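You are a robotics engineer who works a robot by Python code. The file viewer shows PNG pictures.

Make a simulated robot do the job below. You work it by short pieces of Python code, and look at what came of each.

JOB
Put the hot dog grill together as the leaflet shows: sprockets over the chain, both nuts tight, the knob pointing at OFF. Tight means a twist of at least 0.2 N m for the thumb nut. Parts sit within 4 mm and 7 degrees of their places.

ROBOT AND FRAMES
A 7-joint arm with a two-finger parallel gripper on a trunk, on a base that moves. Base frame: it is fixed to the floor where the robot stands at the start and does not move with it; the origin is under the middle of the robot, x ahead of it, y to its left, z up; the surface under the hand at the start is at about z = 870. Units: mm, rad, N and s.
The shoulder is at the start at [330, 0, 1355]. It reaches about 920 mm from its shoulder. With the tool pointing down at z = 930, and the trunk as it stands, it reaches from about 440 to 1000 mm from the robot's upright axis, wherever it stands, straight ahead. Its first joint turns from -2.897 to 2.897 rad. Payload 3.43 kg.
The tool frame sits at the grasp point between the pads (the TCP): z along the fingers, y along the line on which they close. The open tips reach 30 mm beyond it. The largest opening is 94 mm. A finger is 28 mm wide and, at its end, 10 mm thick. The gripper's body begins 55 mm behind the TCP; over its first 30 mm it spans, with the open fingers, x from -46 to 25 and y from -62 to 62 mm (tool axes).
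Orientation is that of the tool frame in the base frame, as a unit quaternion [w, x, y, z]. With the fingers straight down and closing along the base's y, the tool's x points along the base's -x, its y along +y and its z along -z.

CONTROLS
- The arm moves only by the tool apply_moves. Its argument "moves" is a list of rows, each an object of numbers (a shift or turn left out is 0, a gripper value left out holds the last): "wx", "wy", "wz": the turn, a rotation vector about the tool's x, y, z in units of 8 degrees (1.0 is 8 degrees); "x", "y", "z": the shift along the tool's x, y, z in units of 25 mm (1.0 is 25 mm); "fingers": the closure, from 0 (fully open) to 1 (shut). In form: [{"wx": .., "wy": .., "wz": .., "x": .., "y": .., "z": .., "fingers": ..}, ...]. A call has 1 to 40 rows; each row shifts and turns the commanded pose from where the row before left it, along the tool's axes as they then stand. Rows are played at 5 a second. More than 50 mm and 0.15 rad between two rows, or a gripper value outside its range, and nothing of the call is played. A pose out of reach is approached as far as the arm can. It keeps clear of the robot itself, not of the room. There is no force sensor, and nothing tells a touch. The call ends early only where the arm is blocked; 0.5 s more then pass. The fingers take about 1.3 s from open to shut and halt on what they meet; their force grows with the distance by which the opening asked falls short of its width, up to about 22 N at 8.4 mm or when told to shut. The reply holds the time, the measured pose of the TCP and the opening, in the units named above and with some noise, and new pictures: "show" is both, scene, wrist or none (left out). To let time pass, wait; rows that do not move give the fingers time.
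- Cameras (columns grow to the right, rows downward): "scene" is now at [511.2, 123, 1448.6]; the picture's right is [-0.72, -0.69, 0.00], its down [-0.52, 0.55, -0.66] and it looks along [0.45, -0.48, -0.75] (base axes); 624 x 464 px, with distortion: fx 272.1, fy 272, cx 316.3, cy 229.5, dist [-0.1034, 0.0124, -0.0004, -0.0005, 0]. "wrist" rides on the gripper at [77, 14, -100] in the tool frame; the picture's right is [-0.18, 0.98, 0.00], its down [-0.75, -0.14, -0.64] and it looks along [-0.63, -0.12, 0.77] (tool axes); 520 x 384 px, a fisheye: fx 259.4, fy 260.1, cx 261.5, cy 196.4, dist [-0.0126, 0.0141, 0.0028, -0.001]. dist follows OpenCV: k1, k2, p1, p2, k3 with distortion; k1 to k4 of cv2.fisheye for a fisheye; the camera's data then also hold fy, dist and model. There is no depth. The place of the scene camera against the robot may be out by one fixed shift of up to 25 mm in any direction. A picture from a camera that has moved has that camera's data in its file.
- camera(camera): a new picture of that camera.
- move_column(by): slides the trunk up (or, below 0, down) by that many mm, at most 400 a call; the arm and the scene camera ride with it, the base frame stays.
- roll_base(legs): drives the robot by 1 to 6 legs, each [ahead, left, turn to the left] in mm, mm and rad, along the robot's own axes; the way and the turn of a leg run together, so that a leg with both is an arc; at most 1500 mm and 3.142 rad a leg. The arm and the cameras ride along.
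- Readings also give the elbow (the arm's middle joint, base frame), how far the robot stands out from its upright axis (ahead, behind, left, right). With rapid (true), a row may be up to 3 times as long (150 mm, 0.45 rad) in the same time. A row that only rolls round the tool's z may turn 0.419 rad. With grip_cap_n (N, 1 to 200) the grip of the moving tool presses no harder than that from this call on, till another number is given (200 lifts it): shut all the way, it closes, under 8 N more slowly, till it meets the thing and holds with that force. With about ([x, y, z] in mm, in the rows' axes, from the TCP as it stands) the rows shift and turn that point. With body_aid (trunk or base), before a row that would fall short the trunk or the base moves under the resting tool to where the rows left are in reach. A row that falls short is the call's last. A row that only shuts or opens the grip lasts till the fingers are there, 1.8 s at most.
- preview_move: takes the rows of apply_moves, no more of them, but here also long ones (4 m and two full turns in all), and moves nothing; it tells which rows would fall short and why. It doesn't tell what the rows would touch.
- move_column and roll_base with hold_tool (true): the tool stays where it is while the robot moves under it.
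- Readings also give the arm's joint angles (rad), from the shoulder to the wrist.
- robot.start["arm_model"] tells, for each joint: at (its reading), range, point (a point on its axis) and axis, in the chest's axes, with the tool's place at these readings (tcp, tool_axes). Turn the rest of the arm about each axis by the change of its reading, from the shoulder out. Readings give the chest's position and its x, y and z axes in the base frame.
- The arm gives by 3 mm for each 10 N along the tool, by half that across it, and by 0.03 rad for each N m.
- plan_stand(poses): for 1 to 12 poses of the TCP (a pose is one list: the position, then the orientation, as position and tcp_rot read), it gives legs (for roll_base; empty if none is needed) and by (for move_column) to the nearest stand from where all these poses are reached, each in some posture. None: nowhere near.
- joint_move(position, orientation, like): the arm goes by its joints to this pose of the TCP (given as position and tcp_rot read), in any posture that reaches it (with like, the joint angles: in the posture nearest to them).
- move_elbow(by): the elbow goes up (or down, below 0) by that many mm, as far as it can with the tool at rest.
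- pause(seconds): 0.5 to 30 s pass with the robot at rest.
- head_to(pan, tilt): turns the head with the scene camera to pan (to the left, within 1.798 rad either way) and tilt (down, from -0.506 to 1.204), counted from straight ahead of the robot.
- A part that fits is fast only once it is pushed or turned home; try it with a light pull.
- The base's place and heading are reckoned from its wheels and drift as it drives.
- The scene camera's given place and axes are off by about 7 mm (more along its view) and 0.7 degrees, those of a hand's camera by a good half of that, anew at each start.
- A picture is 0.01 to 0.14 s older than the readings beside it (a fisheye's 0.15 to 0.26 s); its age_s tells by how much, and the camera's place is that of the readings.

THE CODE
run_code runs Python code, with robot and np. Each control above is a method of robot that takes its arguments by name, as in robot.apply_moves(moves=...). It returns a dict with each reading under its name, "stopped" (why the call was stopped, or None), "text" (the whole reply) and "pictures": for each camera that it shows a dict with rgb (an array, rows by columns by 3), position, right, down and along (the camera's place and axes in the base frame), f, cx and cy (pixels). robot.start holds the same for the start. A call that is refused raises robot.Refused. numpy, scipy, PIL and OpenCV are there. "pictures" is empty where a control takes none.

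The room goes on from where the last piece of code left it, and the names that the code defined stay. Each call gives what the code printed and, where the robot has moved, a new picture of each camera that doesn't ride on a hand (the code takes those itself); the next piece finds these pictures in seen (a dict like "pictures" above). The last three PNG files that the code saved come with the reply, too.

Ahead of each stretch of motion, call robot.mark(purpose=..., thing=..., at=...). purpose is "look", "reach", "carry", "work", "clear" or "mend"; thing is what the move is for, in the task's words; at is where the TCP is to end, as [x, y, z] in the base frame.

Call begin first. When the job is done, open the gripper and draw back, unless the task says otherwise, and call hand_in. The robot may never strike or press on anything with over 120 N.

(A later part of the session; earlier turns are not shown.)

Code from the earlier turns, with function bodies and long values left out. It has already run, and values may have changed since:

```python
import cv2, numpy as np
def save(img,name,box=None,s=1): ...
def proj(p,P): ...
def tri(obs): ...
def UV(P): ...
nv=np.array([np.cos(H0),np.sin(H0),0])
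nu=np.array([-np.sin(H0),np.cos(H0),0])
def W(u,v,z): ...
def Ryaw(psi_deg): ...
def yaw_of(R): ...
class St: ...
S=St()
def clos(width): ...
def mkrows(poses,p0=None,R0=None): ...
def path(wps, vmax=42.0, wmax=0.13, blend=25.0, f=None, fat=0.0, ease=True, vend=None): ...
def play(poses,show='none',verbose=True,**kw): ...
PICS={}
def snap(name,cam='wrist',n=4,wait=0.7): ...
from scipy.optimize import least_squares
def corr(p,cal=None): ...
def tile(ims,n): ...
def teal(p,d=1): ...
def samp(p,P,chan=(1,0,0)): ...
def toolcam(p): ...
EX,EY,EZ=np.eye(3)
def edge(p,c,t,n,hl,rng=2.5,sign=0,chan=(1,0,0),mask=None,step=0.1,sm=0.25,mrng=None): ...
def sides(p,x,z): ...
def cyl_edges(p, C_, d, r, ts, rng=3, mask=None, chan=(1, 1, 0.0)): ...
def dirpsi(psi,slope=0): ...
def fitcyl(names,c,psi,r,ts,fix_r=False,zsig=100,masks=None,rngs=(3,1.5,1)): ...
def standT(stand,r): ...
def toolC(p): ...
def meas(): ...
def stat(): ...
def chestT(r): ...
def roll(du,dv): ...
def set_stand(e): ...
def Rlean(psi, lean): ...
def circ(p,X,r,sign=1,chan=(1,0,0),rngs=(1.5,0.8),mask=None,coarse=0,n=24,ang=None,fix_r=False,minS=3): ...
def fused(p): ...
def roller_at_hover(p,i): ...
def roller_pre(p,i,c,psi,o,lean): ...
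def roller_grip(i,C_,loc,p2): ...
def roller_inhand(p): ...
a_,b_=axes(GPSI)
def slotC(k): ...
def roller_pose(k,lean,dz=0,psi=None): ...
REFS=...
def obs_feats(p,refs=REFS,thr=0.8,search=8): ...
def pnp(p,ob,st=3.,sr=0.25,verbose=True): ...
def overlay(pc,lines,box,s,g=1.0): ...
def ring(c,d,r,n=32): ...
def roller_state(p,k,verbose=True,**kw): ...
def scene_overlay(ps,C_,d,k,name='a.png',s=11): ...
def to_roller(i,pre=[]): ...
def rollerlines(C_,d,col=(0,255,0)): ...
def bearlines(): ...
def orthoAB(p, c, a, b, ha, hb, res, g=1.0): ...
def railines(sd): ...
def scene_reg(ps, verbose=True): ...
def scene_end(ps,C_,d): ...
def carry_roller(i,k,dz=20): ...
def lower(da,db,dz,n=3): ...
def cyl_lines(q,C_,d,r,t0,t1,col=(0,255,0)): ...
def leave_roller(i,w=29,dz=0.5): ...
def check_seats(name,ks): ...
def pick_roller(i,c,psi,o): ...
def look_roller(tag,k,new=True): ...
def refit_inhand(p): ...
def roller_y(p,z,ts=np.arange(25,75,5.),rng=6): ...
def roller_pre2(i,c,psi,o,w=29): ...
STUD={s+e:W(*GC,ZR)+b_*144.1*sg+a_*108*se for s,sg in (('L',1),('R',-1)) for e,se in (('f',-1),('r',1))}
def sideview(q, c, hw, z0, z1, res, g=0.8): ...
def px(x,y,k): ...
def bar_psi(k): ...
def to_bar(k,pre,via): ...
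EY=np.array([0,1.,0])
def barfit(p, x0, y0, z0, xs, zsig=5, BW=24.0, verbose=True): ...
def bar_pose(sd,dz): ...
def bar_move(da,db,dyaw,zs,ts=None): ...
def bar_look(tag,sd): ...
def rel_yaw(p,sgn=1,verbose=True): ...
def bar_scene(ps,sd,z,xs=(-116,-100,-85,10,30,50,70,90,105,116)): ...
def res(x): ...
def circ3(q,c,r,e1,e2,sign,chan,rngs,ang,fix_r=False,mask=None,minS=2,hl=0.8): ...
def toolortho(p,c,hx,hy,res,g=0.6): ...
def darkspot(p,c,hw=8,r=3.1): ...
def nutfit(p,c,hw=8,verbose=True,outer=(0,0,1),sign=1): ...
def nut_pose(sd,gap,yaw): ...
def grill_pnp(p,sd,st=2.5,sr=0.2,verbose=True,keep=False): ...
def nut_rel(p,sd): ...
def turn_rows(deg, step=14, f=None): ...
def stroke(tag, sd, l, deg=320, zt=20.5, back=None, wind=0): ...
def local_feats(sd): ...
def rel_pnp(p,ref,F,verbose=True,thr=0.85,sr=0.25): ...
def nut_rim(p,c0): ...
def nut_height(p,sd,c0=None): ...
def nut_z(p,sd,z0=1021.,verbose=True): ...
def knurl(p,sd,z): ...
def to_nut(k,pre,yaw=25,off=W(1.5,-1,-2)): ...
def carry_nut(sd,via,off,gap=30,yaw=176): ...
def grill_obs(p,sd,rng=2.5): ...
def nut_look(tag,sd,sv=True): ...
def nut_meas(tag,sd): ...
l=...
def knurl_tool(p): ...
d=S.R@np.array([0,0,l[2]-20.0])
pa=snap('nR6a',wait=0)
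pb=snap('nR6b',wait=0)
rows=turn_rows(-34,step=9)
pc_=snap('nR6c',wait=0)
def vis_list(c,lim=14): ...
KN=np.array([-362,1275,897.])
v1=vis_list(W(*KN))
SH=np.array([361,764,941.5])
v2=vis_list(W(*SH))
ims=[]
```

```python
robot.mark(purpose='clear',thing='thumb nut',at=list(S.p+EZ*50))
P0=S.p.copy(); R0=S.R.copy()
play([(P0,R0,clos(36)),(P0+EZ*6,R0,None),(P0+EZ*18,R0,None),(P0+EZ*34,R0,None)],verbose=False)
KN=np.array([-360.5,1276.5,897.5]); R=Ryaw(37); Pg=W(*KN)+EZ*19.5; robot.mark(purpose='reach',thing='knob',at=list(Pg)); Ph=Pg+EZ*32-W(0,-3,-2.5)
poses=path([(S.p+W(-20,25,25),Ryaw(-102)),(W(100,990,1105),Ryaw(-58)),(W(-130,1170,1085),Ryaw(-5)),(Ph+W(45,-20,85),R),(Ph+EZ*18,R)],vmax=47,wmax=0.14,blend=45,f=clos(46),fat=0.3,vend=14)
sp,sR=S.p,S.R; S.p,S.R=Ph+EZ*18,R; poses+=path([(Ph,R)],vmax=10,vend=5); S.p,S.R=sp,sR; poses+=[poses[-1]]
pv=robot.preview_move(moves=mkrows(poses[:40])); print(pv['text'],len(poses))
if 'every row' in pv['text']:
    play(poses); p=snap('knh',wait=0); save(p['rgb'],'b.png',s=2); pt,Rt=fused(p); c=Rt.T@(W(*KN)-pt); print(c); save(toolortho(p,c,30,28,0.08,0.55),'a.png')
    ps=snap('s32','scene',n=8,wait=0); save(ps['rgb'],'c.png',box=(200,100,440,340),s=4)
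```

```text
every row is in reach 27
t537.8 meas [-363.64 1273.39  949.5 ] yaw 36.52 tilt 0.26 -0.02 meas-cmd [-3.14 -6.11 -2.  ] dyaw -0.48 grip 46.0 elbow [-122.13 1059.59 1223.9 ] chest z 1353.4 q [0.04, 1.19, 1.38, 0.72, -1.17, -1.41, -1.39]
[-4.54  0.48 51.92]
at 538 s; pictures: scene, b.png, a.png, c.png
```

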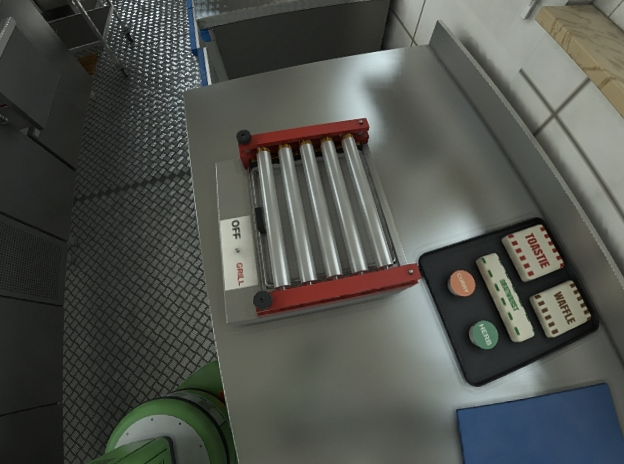

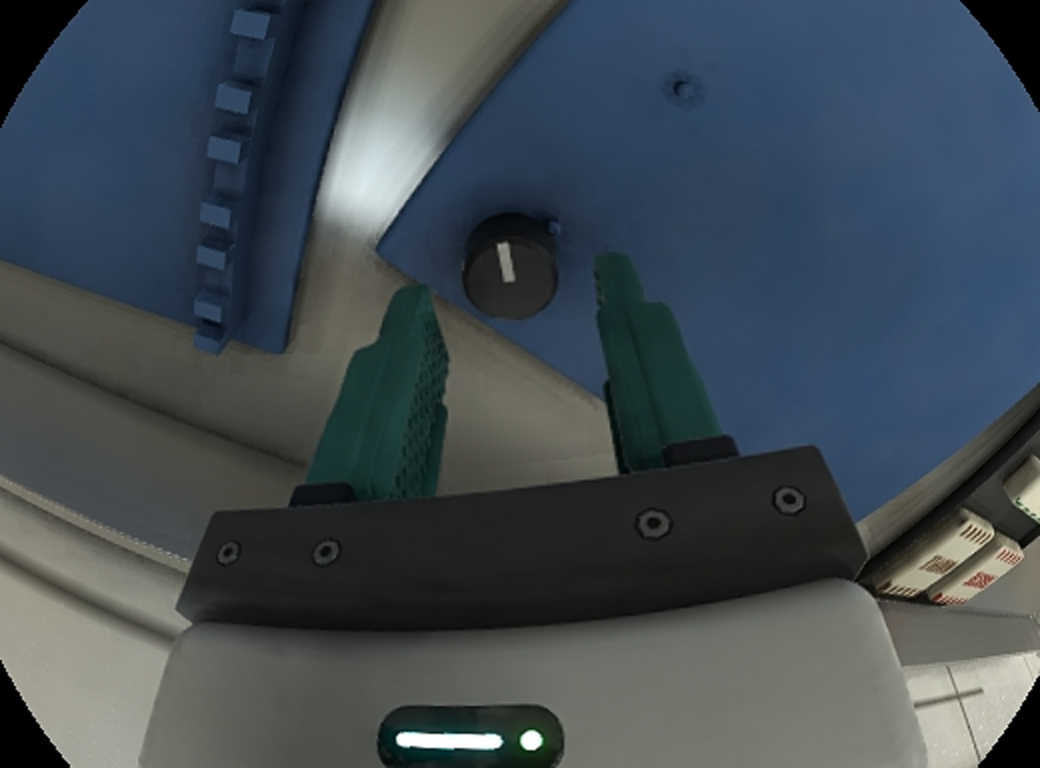

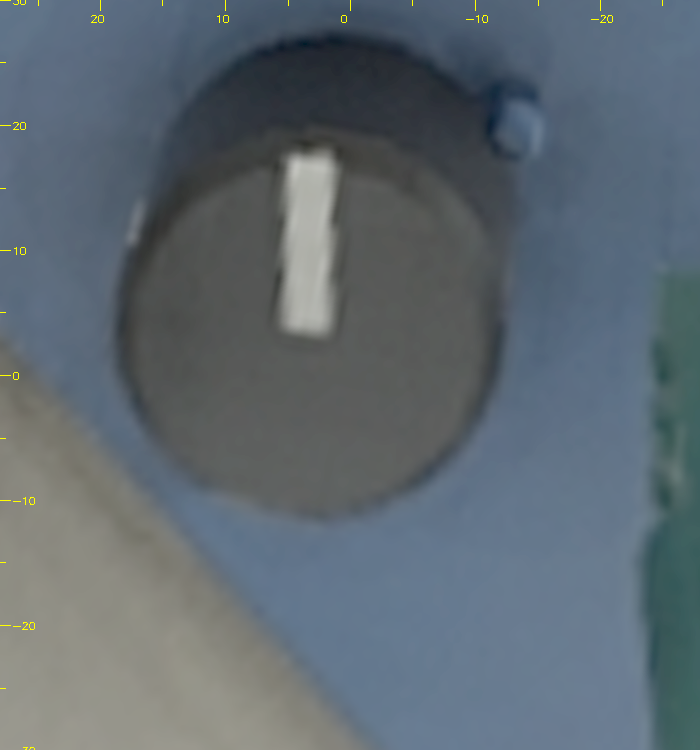

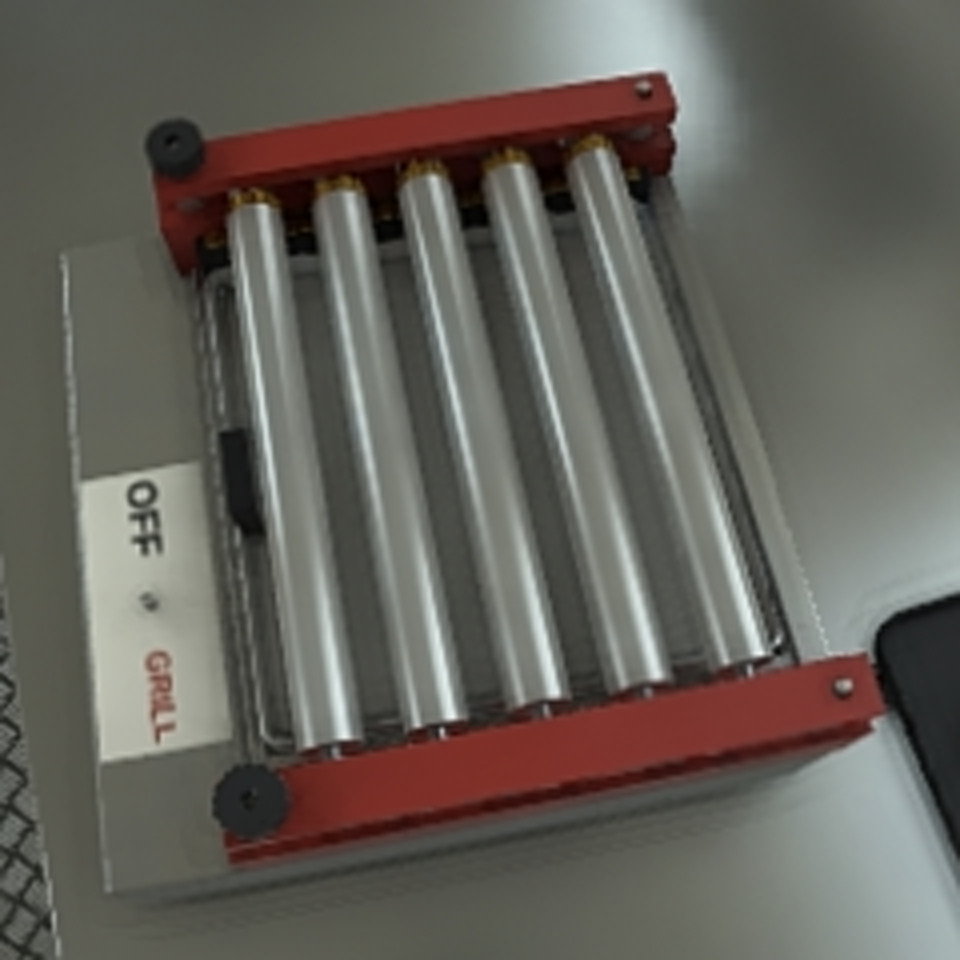

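```python
def pointer_px(pp,c,hw=20,thr=0.55):
    q=corr(pp); res=0.2; xs=np.arange(-hw,hw,res); U_,V_=np.meshgrid(xs,xs); Pp=c+U_.reshape(-1,1)*nu+V_.reshape(-1,1)*nv
    I,ok,uv=samp(q,Pp,(1,1,1)); I=I.reshape(U_.shape)*(np.hypot(U_,V_)<hw-2); I0=np.median(I[np.hypot(U_,V_)<12]); 
    m=(I>I0+thr*(I[np.hypot(U_,V_)<14].max()-I0)).astype(np.uint8); n,lab=cv2.connectedComponents(m); j=lab[np.unravel_index(np.argmax(I*(np.hypot(U_,V_)<14)),I.shape)]; m=lab==j
    x,y=U_[m],V_[m]; C=np.cov(x,y); w_,v_=np.linalg.eigh(C); X=c+x.mean()*nu+y.mean()*nv
    return proj(q,X)[0],X,np.degrees(np.arctan2(-v_[1,1],v_[0,1]))%180,np.sqrt(12*w_)
obsK=[]
for n in ('knh','b4c','b4h','b3c','b3h','w5'):
    uv,X,ang,sz=pointer_px(PICS[n],W(*KN)); obsK.append((corr(PICS[n]),uv)); print(n,UV(X)[0].round(1),round(ang,1),sz.round(1))
print(UV(tri(obsK)[0])[0],tri(obsK)[1]); print(UV(tri(obsK[1:])[0])[0],tri(obsK[1:])[1])
q=toolcam(p)
for z in (48,50,52,54):
    c0=np.array([77-78.3*(100+z)/152,-2.7,z+2.0]); o,r_,N,e=circ3(q,c0,15.3,EX,EY,1,(-0.5,0,1),(2.5,1.2),np.r_[np.arange(100,262,6)],mask=teal(p,2)); 
    o2,r2,N2,e2=circ3(q,o+[0,0,20],15.3,EX,EY,1,(-0.5,0,1),(3,1.2),np.r_[np.arange(-70,20,5)],fix_r=True); print(z,o.round(2),round(r_,2),N,round(e,2),o2.round(2),round(e2,2))
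im=sideview(corr(PICS['b4c']),W(KN[0],KN[1],876.4),22,-15,40,0.12,0.55); im2=sideview(corr(PICS['b3c']),W(KN[0],KN[1],876.4),22,-15,40,0.12,0.55); im3=sideview(corr(PICS['b1c']),W(KN[0],KN[1],876.4),22,-15,40,0.12,0.55); save(tile([im,im2,im3],3),'a.png')
```

```text
knh [-369.7 1269.7  897.5] 125.0 [ 3.3 13.5]
b4c [-367.6 1270.5  897.5] 126.6 [ 3.2 12.3]
b4h [-368.2 1270.8  897.5] 125.4 [ 3.7 12.7]
b3c [-371.  1271.3  897.5] 125.4 [ 3.8 14. ]
b3h [-366.1 1270.3  897.5] 127.3 [ 3.8 13.2]
w5 [-367.8 1270.5  897.5] 126.2 [ 3.9 13.2]
[-369.23 1270.74  896.8 ] [0.7, 0.1, 0.2, 1.4, 0.8, 0.6]
[-367.61 1270.65  897.74] [0.3, 0.2, 1.2, 0.9, 0.2]
48 [ 0.6  -2.54 50.  ] 15.55 27 0.16 [ 1.02 -3.45 70.  ] 0.18
50 [-0.44 -2.77 52.  ] 15.76 27 0.16 [ 0.29 -3.75 72.  ] 0.2
52 [-1.47 -3.   54.  ] 15.97 27 0.16 [-0.45 -4.04 74.  ] 0.21
54 [-2.51 -3.23 56.  ] 16.18 27 0.17 [-1.19 -4.34 76.  ] 0.23
at 538 s; pictures: a.png
```

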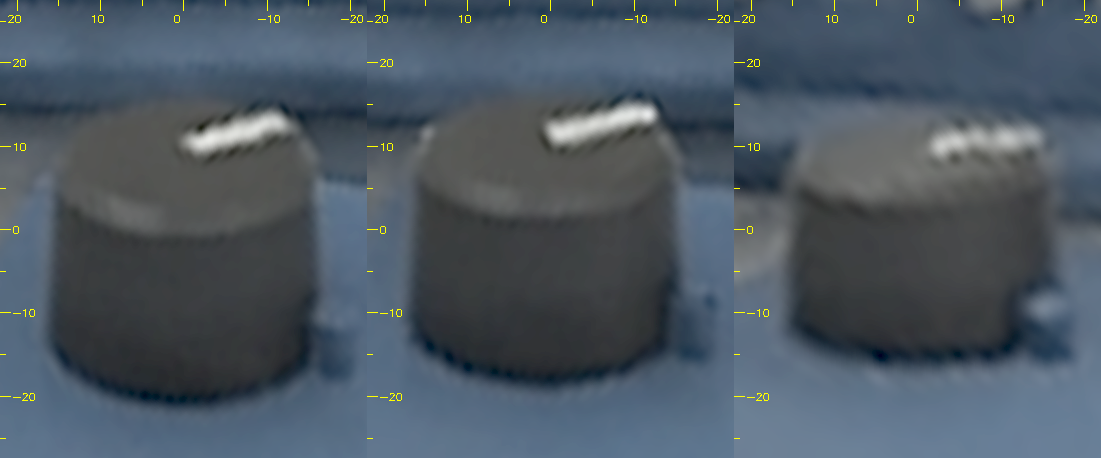

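```python
def knobfit(p,c,r=15.8,outer=(-0.5,0,1),verbose=True):
    # c: centre of the top face in the tool frame (z is kept); the pointer gives the side offset and the angle
    q=toolcam(p); res=0.15; xs=np.arange(-18,18,res); Xx,Yy=np.meshgrid(xs,xs,indexing='ij')
    I,ok,uv=samp(q,np.c_[Xx.ravel()+c[0],Yy.ravel()+c[1],np.full(Xx.size,c[2])],(1,1,1)); I=I.reshape(Xx.shape); ins=np.hypot(Xx,Yy)<11
    I0=np.median(I[ins]); mx=np.percentile(I[ins],98); m=(I>I0+0.5*(mx-I0)).astype(np.uint8); n,lab=cv2.connectedComponents(m); j=lab[np.unravel_index(np.argmax(I*ins),I.shape)]; m=lab==j
    x,y=Xx[m],Yy[m]; w_,v_=np.linalg.eigh(np.cov(x,y)); d=v_[:,1]*np.sign(v_[:,1]@[x.mean(),y.mean()] if np.hypot(x.mean(),y.mean())>3 else v_[0,1]); ang=np.degrees(np.arctan2(d[1],d[0])); cen=np.array([c[0]+x.mean(),c[1]+y.mean()])
    o,r_,N,e=circ3(q,np.array(c)+[0,0,2],r,EX,EY,1,outer,(2.5,1.2),np.arange(110,252,5),mask=teal(p,2),fix_r=True)
    if verbose: print(p['name'],'pointer mid',cen.round(2),'angle %.1f'%ang,'size',np.sqrt(12*w_).round(1),'rim centre',None if o is None else o.round(2),N,round(e,2))
    return cen,ang,o
knobfit(p,[-1,-3,51.9])
d_=S.R@np.array([-1.0,-2.6,32.3]); p0=S.p.copy()
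rows=path([(p0+d_*[1,1,0.4],S.R),(p0+d_,S.R)],vmax=10,vend=4,blend=4,f=clos(40),fat=0.5); play(rows+[rows[-1]])
p=snap('knp',wait=0); pt,Rt=fused(p); zk=pt[2]-897.3; print(zk); cen,ang,o=knobfit(p,[0,-0.4,zk]); save(p['rgb'],'b.png',s=2); save(toolortho(p,[0,0,zk],28,26,0.08,0.55),'a.png')
```

```text
knh pointer mid [ 6.   -2.86] angle 1.2 size [ 3.5 13.9] rim centre [-1.62 -2.96 53.9 ] 29 0.17
t539.6 meas [-366.35 1275.13  916.8 ] yaw 36.52 tilt 0.20 -0.12 meas-cmd [-4.38 -6.73 -2.4 ] dyaw -0.48 grip 40.4 elbow [-142.86 1052.44 1212.3 ] chest z 1353.4 q [0.1, 1.16, 1.35, 0.58, -1.16, -1.35, -1.32]
18.962686797877723
knp pointer mid [5.4  0.78] angle 0.3 size [ 3.5 14. ] rim centre [-2.26  0.91 20.96] 29 0.25
at 540 s; pictures: scene, b.png, a.png
```

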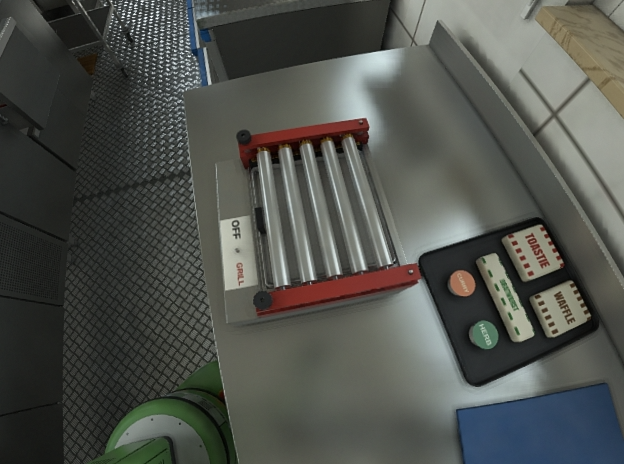

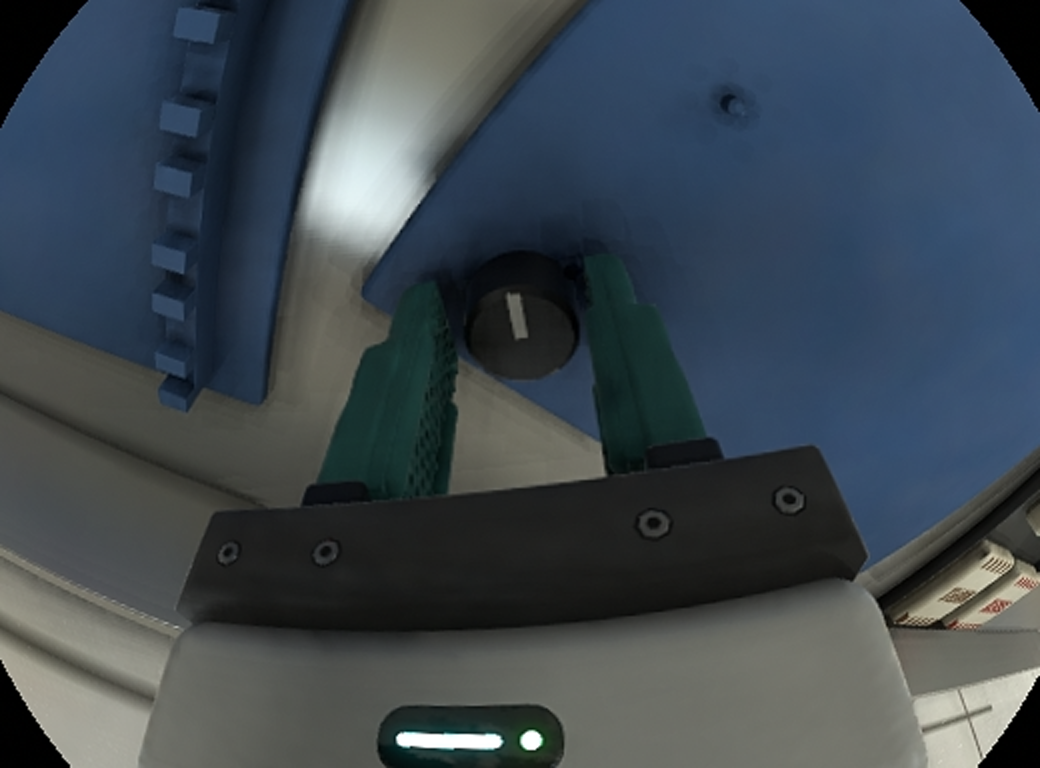

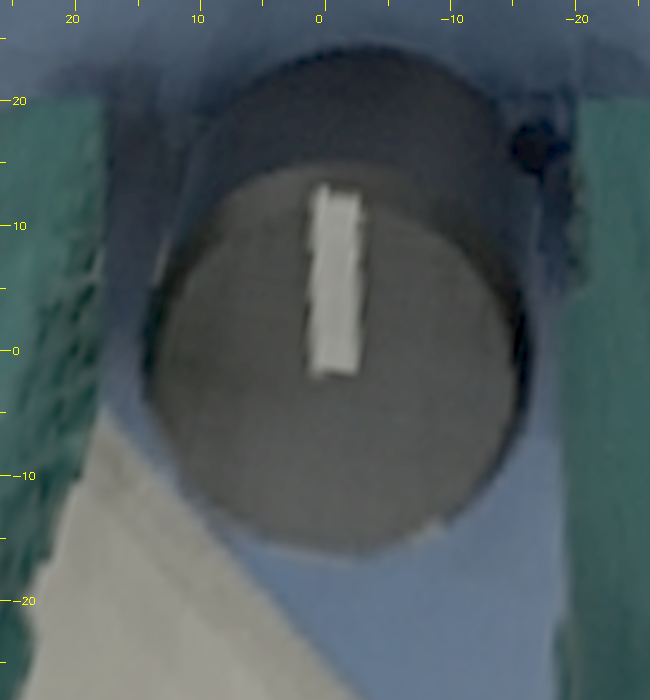

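```python
import time
robot.mark(purpose='reach',thing='knob',at=list(S.p))
P=S.p+S.R@np.array([-1.5,1.2,0])
play([(P,S.R,None),(P,S.R,1.0),(P,S.R,1.0),(P,S.R,1.0)])
p=snap('kng',wait=0)
cen,ang,o=knobfit(p,[0,-0.4,19])
save(tile([cv2.resize(PICS['knp']['rgb'],None,fx=1.5,fy=1.5),cv2.resize(p['rgb'],None,fx=1.5,fy=1.5)],2),'a.png')
save(toolortho(p,[0,0,19],25,25,0.1),'b.png')
```

```text
t540.9 meas [-364.24 1277.23  917.3 ] yaw 36.52 tilt 0.20 -0.12 meas-cmd [-4.13 -5.11 -1.9 ] dyaw -0.48 grip 32.5 elbow [-140.14 1050.48 1211.1 ] chest z 1353.4 q [0.1, 1.16, 1.35, 0.58, -1.16, -1.35, -1.32]
kng pointer mid [ 7.57 -0.38] angle 0.9 size [ 3.5 14.2] rim centre [-0.32 -0.08 21.  ] 21 0.27
at 541 s; pictures: scene, a.png, b.png
```

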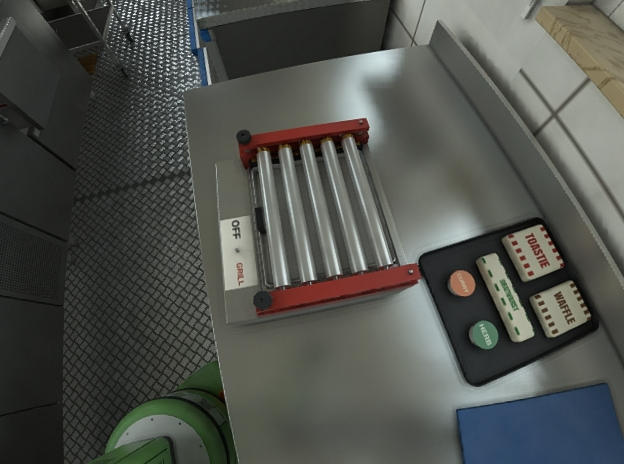

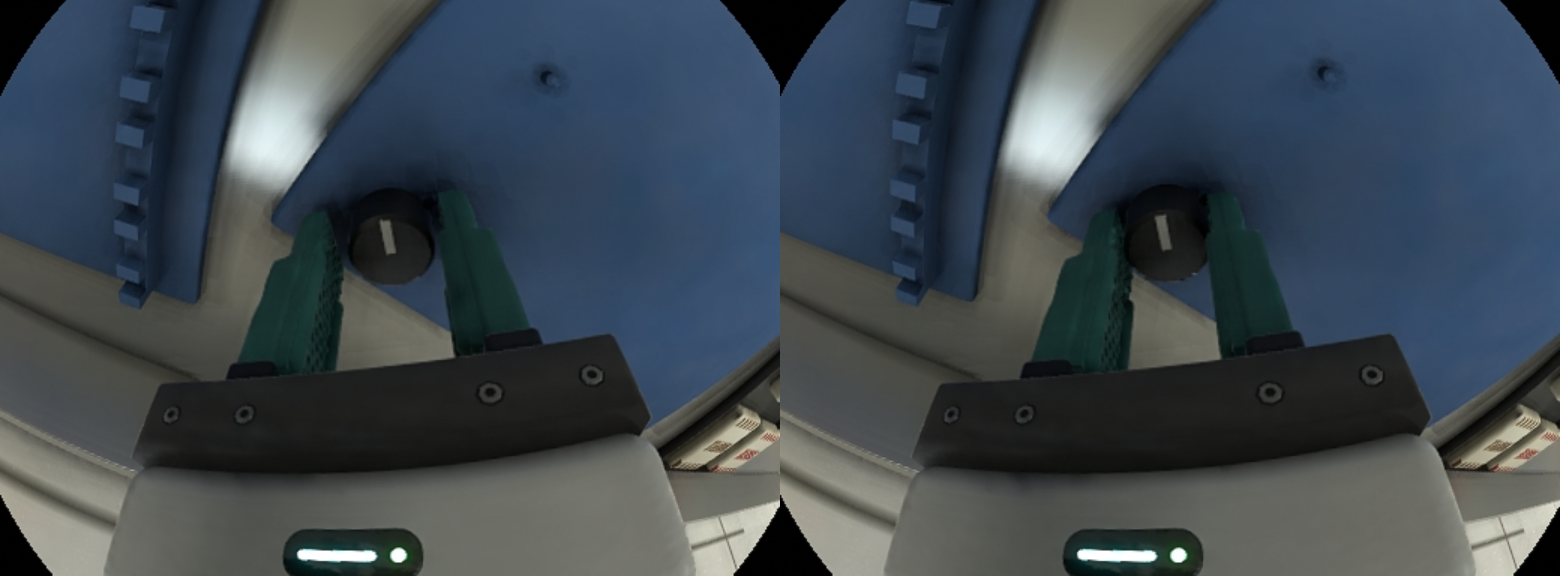

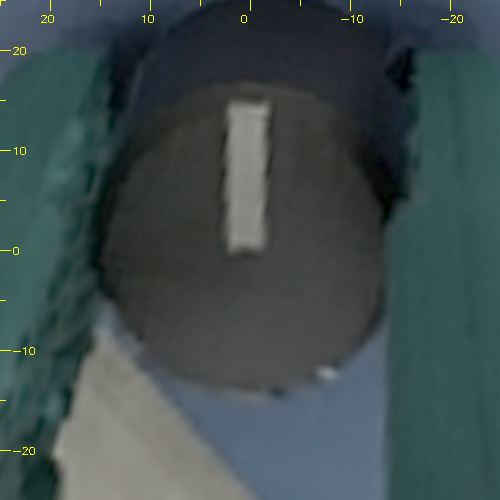

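```python
time.sleep(0.6)
r=robot.camera(camera='wrist'); print(r['text'][:600]); print(r.keys())
p=snap('kng2',wait=0)
cen,ang,o=knobfit(p,[0,-0.4,19])
save(toolortho(p,[0,0,19],30,25,0.1),'b.png')
save(sideview(toolcam(p),np.array([0,-0.4,0.]),25,10,50,0.1,0.6) if False else cv2.resize(p['rgb'][90:220,190:330],None,fx=6,fy=6,interpolation=cv2.INTER_CUBIC),'a.png')
```

```text
taken
dict_keys(['stopped', 'text', 'taken', 'pictures'])
kng2 pointer mid [ 7.59 -0.39] angle 0.8 size [ 3.5 14.2] rim centre [-0.31 -0.03 21.  ] 20 0.27
at 541 s; pictures: b.png, a.png
```

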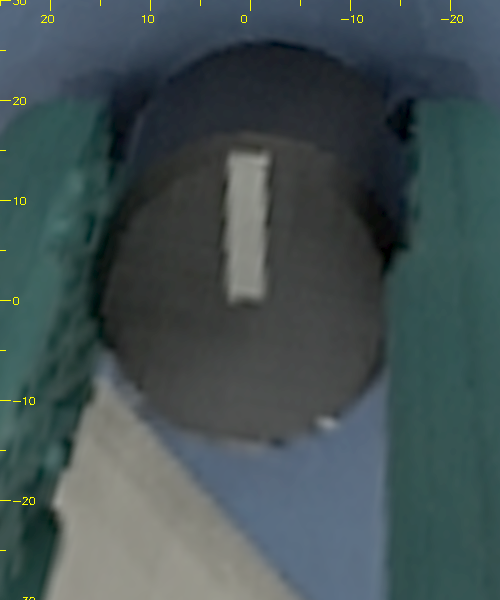

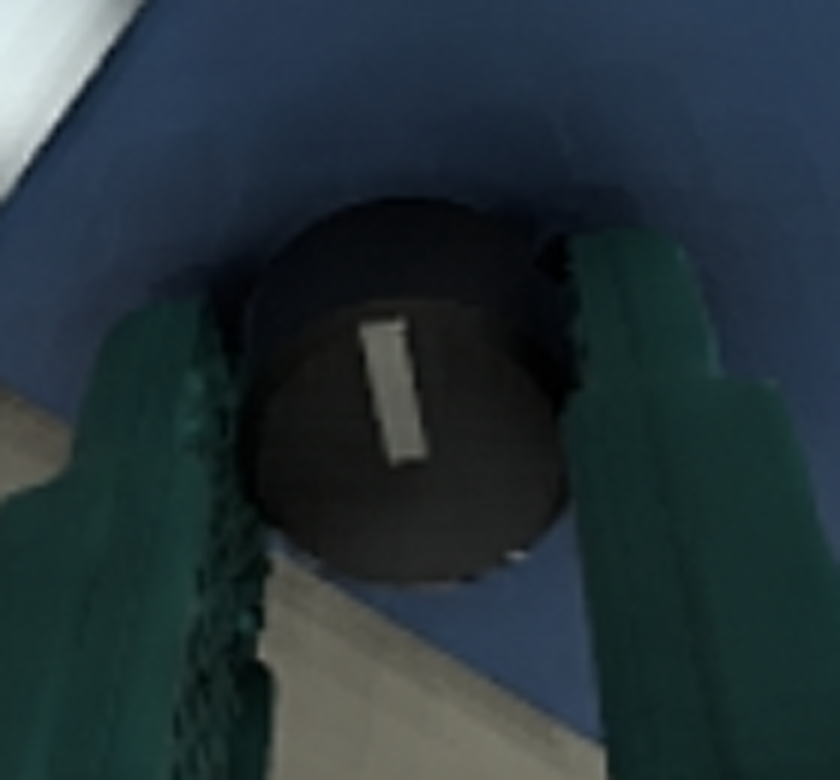

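```python
print({k:UV(v)[0] for k,v in STUD.items()} if np.ndim(list(STUD.values())[0])==1 and len(list(STUD.values())[0])==3 else STUD)
SH=W(361.3,763,941.5); YK=-94.2+0.8
Rk=Ryaw(YK); print('tool x . b_',Rk[:,0]@b_, 'pointer dir angle to b_', np.degrees(np.arctan2(np.cross(b_,Rk@[np.cos(np.radians(.8)),np.sin(np.radians(.8)),0])[2],b_@(Rk@[np.cos(np.radians(.8)),np.sin(np.radians(.8)),0]))))
off=W(0,-2,1.5)
Ph=SH+EZ*(10.5+47+40.3)-off
P0=S.p.copy(); R0=S.R.copy()
up=path([(P0+EZ*20,R0)],vmax=11,vend=11); S.p=P0+EZ*20
mid=path([(P0+W(25,-5,95),Ryaw(yaw_of(R0)-6)),(W(-130,1170,1085),Ryaw(-5)),(W(100,990,1105),Ryaw(-55)),(Ph+W(-25,20,58),Ryaw(YK+3)),(Ph+EZ*12,Rk)],vmax=45,wmax=0.14,blend=40,vend=12); S.p,S.R=Ph+EZ*12,Rk
dn=path([(Ph,Rk)],vmax=8,vend=4); S.p,S.R=P0,R0; poses=up+mid+dn+[dn[-1]]*2
pv=robot.preview_move(moves=mkrows(poses[:40])); print(pv['text'],len(poses))
for q_ in poses: print(UV(q_[0])[0].round(0),round(yaw_of(q_[1]),0),end='; ')
```

```text
{'Lf': array([542.41, 822.23, 982.7 ]), 'Lr': array([ 527.04, 1036.83,  982.7 ]), 'Rf': array([256. , 801. , 982.7]), 'Rr': array([ 239.63, 1015.58,  982.7 ])}
tool x . b_ 0.9998950763646341 pointer dir angle to b_ 0.030000000000008315
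every row is in reach 33
[-360. 1282.  923.] 37.0; [-360. 1282.  930.] 37.0; [-360. 1282.  939.] 37.0; [-355. 1281.  956.] 36.0; [-343. 1278.  987.] 33.0; [-319. 1269. 1016.] 29.0; [-285. 1251. 1031.] 22.0; [-249. 1232. 1044.] 16.0; [-212. 1213. 1057.] 9.0; [-176. 1194. 1069.] 3.0; [-140. 1174. 1080.] -3.0; [-105. 1150. 1087.] -11.0; [ -71. 1124. 1090.] -18.0; [ -37. 1097. 1093.] -25.0; [  -3. 1071. 1096.] -33.0; [  31. 1044. 1099.] -40.0; [  65. 1018. 1102.] -47.0; [  98.  991. 1104.] -55.0; [ 131.  963. 1104.] -60.0; [ 164.  935. 1103.] -65.0; [ 196.  906. 1101.] -69.0; [ 229.  878. 1100.] -74.0; [ 261.  850. 1099.] -79.0; [ 294.  822. 1097.] -84.0; [ 325.  795. 1092.] -89.0; [ 345.  778. 1077.] -92.0; [ 356.  769. 1059.] -93.0; [ 361.  765. 1050.] -93.0; [ 361.  765. 1047.] -93.0; [ 361.  765. 1041.] -93.0; [ 361.  765. 1038.] -93.0; [ 361.  765. 1038.] -93.0; [ 361.  765. 1038.] -93.0;
at 541 s; pictures: scene
```

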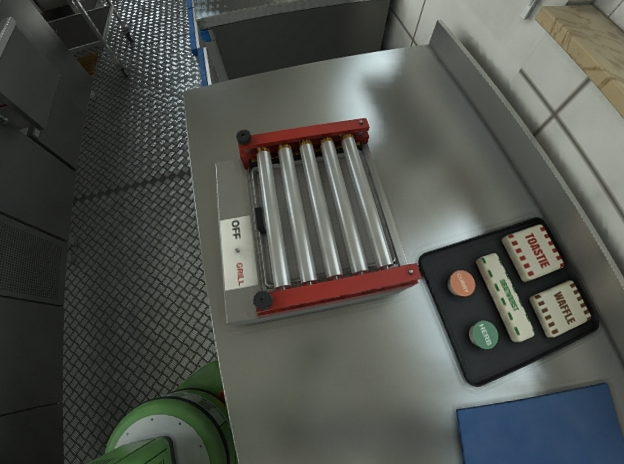

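```python
robot.mark(purpose='carry',thing='knob',at=list(SH+EZ*40.5))
play(poses)
p=snap('kc1',wait=0)
cen,ang,o=knobfit(p,[0,-0.4,19])
save(cv2.resize(p['rgb'],None,fx=2,fy=2,interpolation=cv2.INTER_CUBIC),'a.png')
save(cv2.resize(p['rgb'][60:220,180:340],None,fx=6,fy=6,interpolation=cv2.INTER_CUBIC),'b.png')
```

```text
t547.6 meas [ 362.91  765.53 1038.8 ] yaw -93.97 tilt 0.16 -0.03 meas-cmd [1.61 0.53 1.  ] dyaw -0.57 grip 32.5 elbow [ 211.27  476.7  1299.9 ] chest z 1350.8 q [-2.37, 1.46, 1.76, 1.78, -1.42, -1.41, 2.2]
kc1 pointer mid [ 7.75 -0.42] angle 0.9 size [ 3.7 14.7] rim centre [-0.4  -0.52 21.  ] 21 0.16
at 548 s; pictures: scene, a.png, b.png
```

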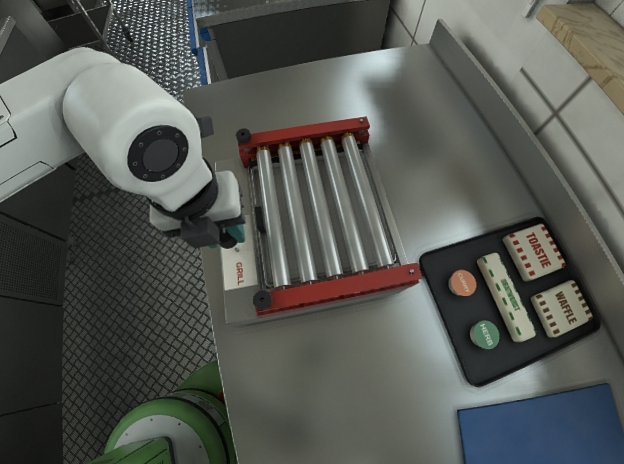

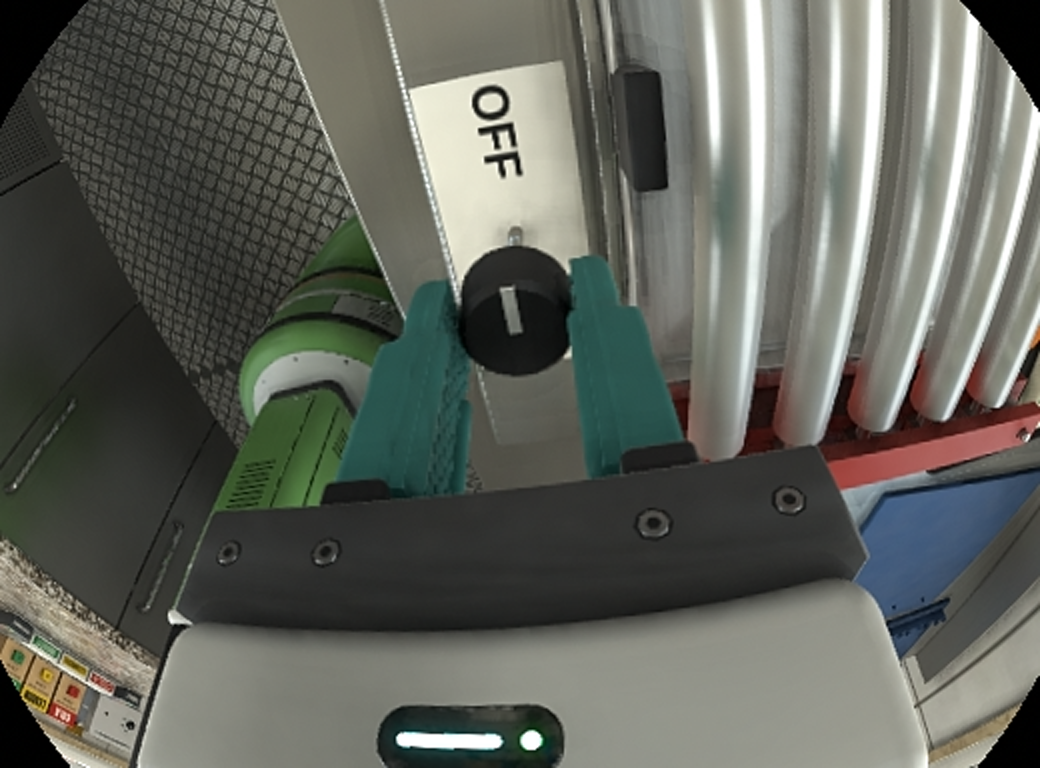

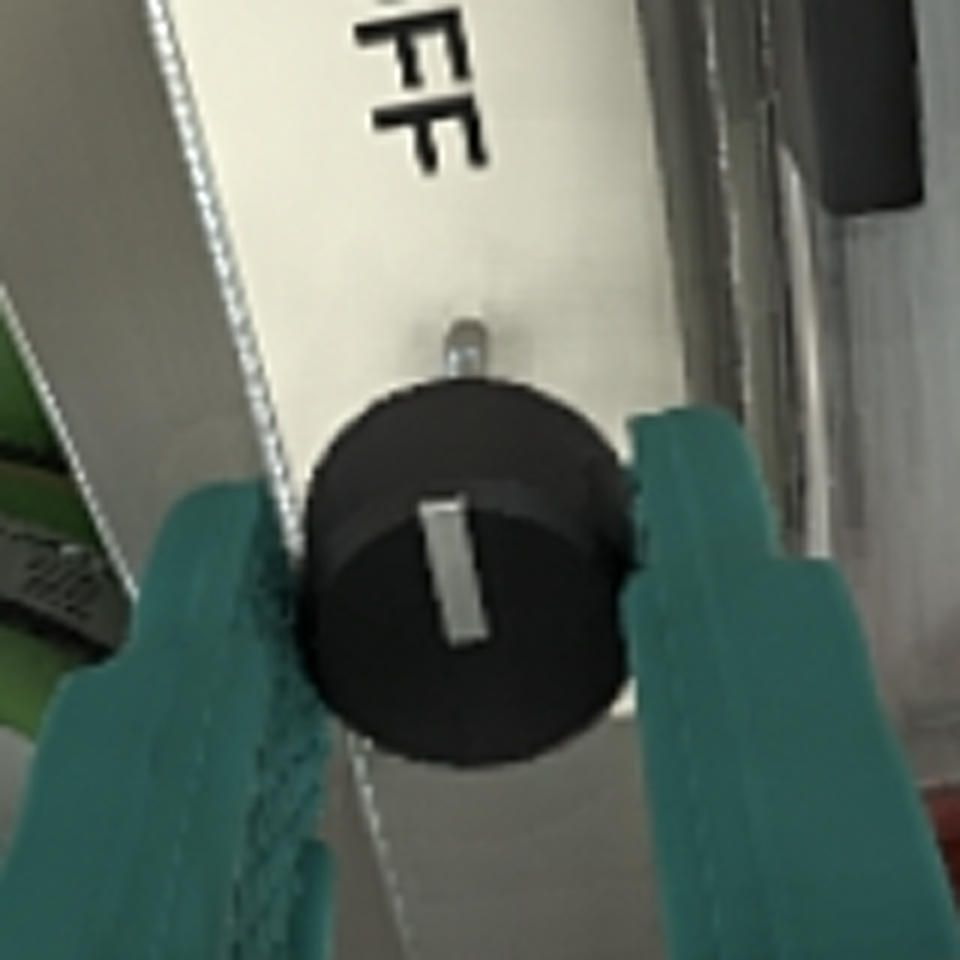

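```python
p=PICS['kc1']; q=toolcam(p)
for zb in (39,40.3,41.5):
    o,r_,N,e=circ3(q,[0,-0.4,zb],16.7,EX,EY,1,(1,1,1),(2.5,1.2,1.0),np.arange(-70,71,5),mask=teal(p,2)); print('bottom',zb,o,round(r_,2),N,round(e,2))
for zt in (19,20,21,22):
    o,r_,N,e=circ3(q,[0,-0.4,zt],14,EX,EY,1,(1,1,1),(2.5,1.2,1.0),np.r_[np.arange(-80,-17,5),np.arange(20,81,5)],mask=teal(p,2),minS=0.5); print('topface',zt,o,round(r_,2),N,round(e,2))
    o,r_,N,e=circ3(q,[0,-0.4,zt],15,EX,EY,1,(1,1,1),(2.5,1.2,1.0),np.arange(125,236,5),mask=teal(p,2)); print('far',zt,o,round(r_,2),N,round(e,2))
ob=obs_feats(p,{k:REFS[k] for k in ('off',)}); print(ob)
pt,Rt=toolC(p); print(UV(pt)); print('shaft in tool',Rt.T@(SH-pt))
save(np.hstack([toolortho(p,[0,0,97.3],40,30,0.1,1),toolortho(p,[0,0,20],40,25,0.1,0.5)]),'a.png')
```

```text
bottom 39 [ 0.41 -0.43 39.  ] 16.81 28 0.06
bottom 40.3 [-0.32 -0.57 40.3 ] 16.97 28 0.06
bottom 41.5 [-0.99 -0.7  41.5 ] 17.12 28 0.06
topface 19 [ 0.32 -0.36 19.  ] 13.43 17 0.17
far 19 [ 1.11 -0.27 19.  ] 15.72 21 0.15
topface 20 [ 0.04 -0.51 20.  ] 13.24 18 0.23
far 20 [ 0.45 -0.39 20.  ] 15.83 21 0.15
topface 21 [-0.98 -0.6  21.  ] 13.65 18 0.17
far 21 [-0.2  -0.52 21.  ] 15.97 21 0.16
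topface 22 [-1.42 -0.76 22.  ] 13.58 20 0.24
far 22 [-0.85 -0.64 22.  ] 16.1 21 0.16
{'off': array([248.06,  66.58])}
[[ 362.08  764.54 1038.01]]
shaft in tool [-1.34 -1.46 96.51]
at 548 s; pictures: a.png
```

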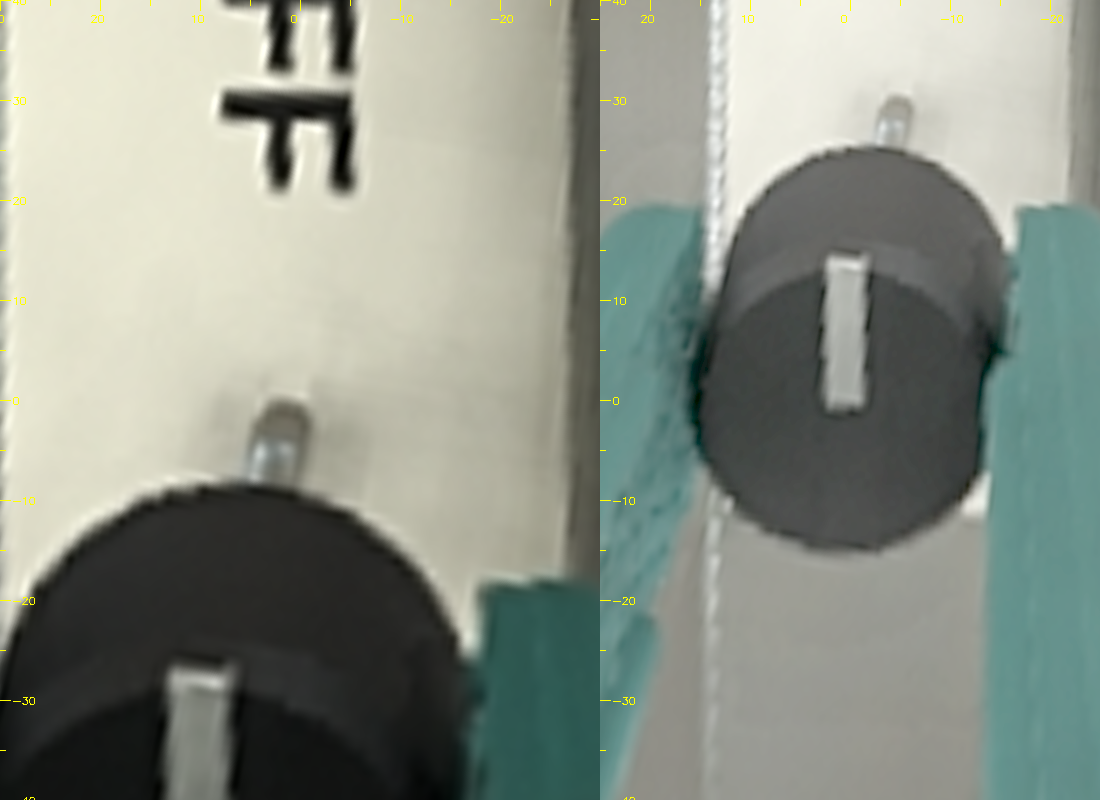

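```python
p=PICS['kc1']; q=toolcam(p)
for zb in (96.5,97.3):
    o,r_,N,e=circ3(q,[-2.8,-1.8,zb],3.0,EX,EY,1,(1,1,1),(1.5,1.0,0.8),np.arange(-85,86,10),hl=0.3,minS=1); print('shaft base',zb,o,round(r_,2),N,round(e,2))
e=grill_pnp(p,'Rf' if False else 'R') if False else None
Pt=S.p+S.R@np.array([-2.5,-1.2,0])-EZ*41.5
dn=path([(S.p+S.R@np.array([-2.5,-1.2,0])-EZ*20,S.R),(Pt,S.R)],vmax=11,vend=4,blend=8)
play(dn+[dn[-1]]*2)
p=snap('kc2',wait=0)
cen,ang,o=knobfit(p,[0,-0.4,19])
zz=97.3-(1038.8-UV(meas()[0])[0][2])
save(cv2.resize(p['rgb'],None,fx=2,fy=2,interpolation=cv2.INTER_CUBIC),'a.png')
save(np.hstack([toolortho(PICS['kc1'],[30,0,97.3],45,35,0.125,1),toolortho(p,[30,0,zz],45,35,0.125,1)]),'b.png')
```

```text
shaft base 96.5 [-2.38 -1.56 96.5 ] 2.76 18 0.12
shaft base 97.3 [-2.69 -1.62 97.3 ] 2.76 18 0.12
t549.3 meas [359.14 763.68 997.5 ] yaw -93.97 tilt 0.16 -0.03 meas-cmd [0.27 0.02 1.2 ] dyaw -0.57 grip 32.5 elbow [ 209.35  475.95 1275.8 ] chest z 1350.8 q [-2.37, 1.4, 1.82, 1.76, -1.35, -1.36, 2.2]
kc2 pointer mid [ 7.63 -0.44] angle 0.6 size [ 3.6 14.4] rim centre [-0.62 -0.54 21.  ] 19 0.24
at 549 s; pictures: scene, a.png, b.png
```

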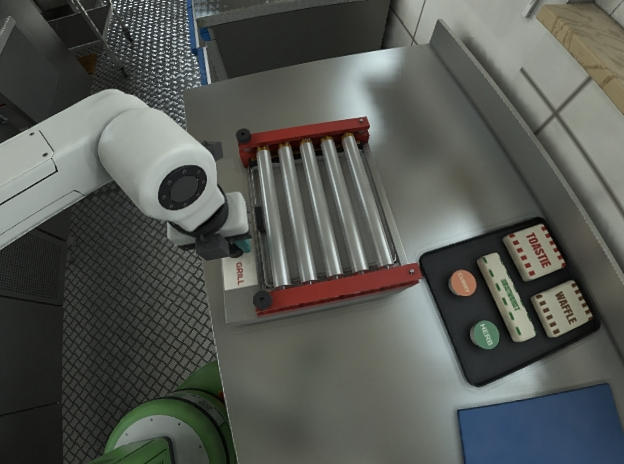

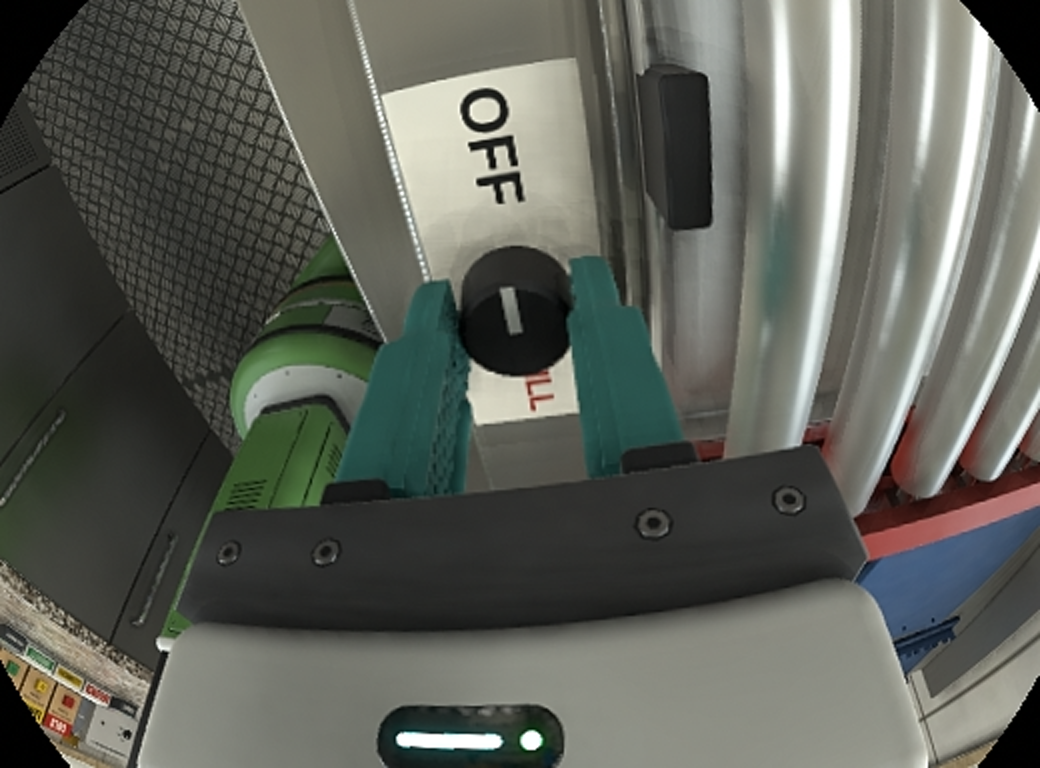

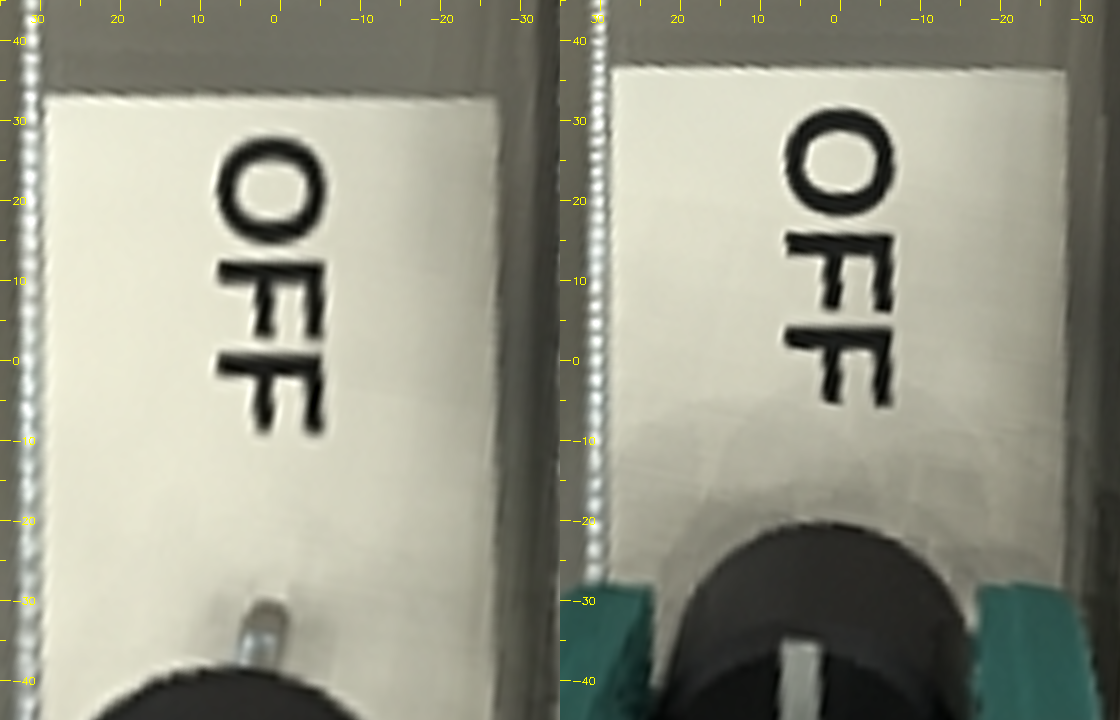

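```python
def lab_img(p,z,res=0.125,x0=15,x1=72,hy=27):
    xs=np.arange(x0,x1,res); ys=np.arange(-hy,hy,res); Xx,Yy=np.meshgrid(xs,ys,indexing='ij')
    I,ok,uv=samp(toolcam(p),np.c_[Xx.ravel(),Yy.ravel(),np.full(Xx.size,z)],(1,1,1)); return I.reshape(Xx.shape).astype(np.float32),xs,ys
def lab_reg(pa,za,pb,zb,x0=(3.5,1.0)):
    # similarity that takes label points of picture a (tool frame, plane za) to picture b (plane zb)
    xs=np.arange(18,67,0.35); ys=np.arange(-13,10,0.35); Xx,Yy=np.meshgrid(xs,ys,indexing='ij'); A=np.c_[Xx.ravel(),Yy.ravel()]
    Ia=samp(toolcam(pa),np.c_[A,np.full(len(A),za)],(1,1,1))[0].reshape(Xx.shape); Ia=cv2.GaussianBlur(Ia.astype(np.float32),(0,0),2).ravel(); Ia=(Ia-Ia.mean())/Ia.std()
    Ib,xb,yb=lab_img(pb,zb,x0=10,x1=80); Ib=cv2.GaussianBlur(Ib,(0,0),0.75/0.125)
    from scipy.ndimage import map_coordinates
    def T(e,A): 
        c,s=np.cos(np.radians(e[2])),np.sin(np.radians(e[2])); return (1+e[3]/100)*((A-[42,0])@np.array([[c,s],[-s,c]]))+[42,0]+e[:2]
    def res(e):
        B=T(e,A); I=map_coordinates(Ib,[(B[:,0]-xb[0])/0.125,(B[:,1]-yb[0])/0.125],order=1,mode='nearest').astype(float); return (I-I.mean())/I.std()-Ia
    sol=least_squares(res,[x0[0],x0[1],0,0],diff_step=None,jac=lambda e:np.array([(res(e+d)-res(e-d))/0.1 for d in np.eye(4)*0.05]).T)
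    return sol.x,T,np.sqrt(np.mean(sol.fun**2))
pa,pb=PICS['kc1'],PICS['kc2']
for za in (96.0,97.3,98.5):
    zb=za-41.3; e,T,rms=lab_reg(pa,za,pb,zb)
    sh=np.array([77,14])+(np.array([-2.69,-1.62])-[77,14])*(za+100)/197.3
    print(za,zb,e.round(2),round(rms,3),'shaft',T(e,sh[None])[0].round(2))
# label edges: the two ends (its middle is the shaft) 
q=toolcam(pb)
for z in (55,56,57):
    v=[]
    for y in (-20,-10,0,10,20):
        o,s=edge(q,np.array([66.5,y,z]),EY,EX,2,2.5,-1,(1,1,1)); v.append(None if o is None else round(66.5+o,2))
    w=[]
    for y in (-20,-15,-10,-5,0,3):
        o,s=edge(q,np.array([-65,y,z]),EY,-EX,1.5,4,-1,(1,1,1)); w.append(None if o is None else round(-65-o,2))
    print(z,v,w)
o,r_,N,e=circ3(q,[0,-0.4,40.1],16.9,EX,EY,1,(1,1,1),(1.5,1.0),np.arange(-70,71,5),mask=teal(pb,2)); print('bottom',o,round(r_,2),N,round(e,2))
```

```text
96.0 54.7 [3.53 1.06 0.09 0.57] 0.199 shaft [ 1.12 -0.54]
97.3 56.0 [3.5  1.04 0.08 0.75] 0.193 shaft [ 0.47 -0.66]
98.5 57.2 [3.47 1.03 0.08 0.92] 0.188 shaft [-0.12 -0.77]
55 [np.float64(66.66), np.float64(66.61), np.float64(66.55), np.float64(66.45), np.float64(66.46)] [np.float64(-65.32), np.float64(-65.04), np.float64(-64.55), np.float64(-65.03), np.float64(-64.9), np.float64(-65.26)]
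56 [np.float64(66.6), np.float64(66.54), np.float64(66.47), np.float64(66.38), np.float64(66.39)] [np.float64(-66.24), np.float64(-65.99), np.float64(-65.47), np.float64(-65.97), np.float64(-65.83), np.float64(-66.2)]
57 [np.float64(66.53), np.float64(66.48), np.float64(66.4), np.float64(66.3), np.float64(66.32)] [np.float64(-67.15), np.float64(-66.95), np.float64(-66.4), np.float64(-66.91), np.float64(-66.76), np.float64(-67.14)]
bottom [-0.25 -0.55 40.1 ] 17.01 28 0.05
at 549 s; pictures: none, as the robot has not moved
```

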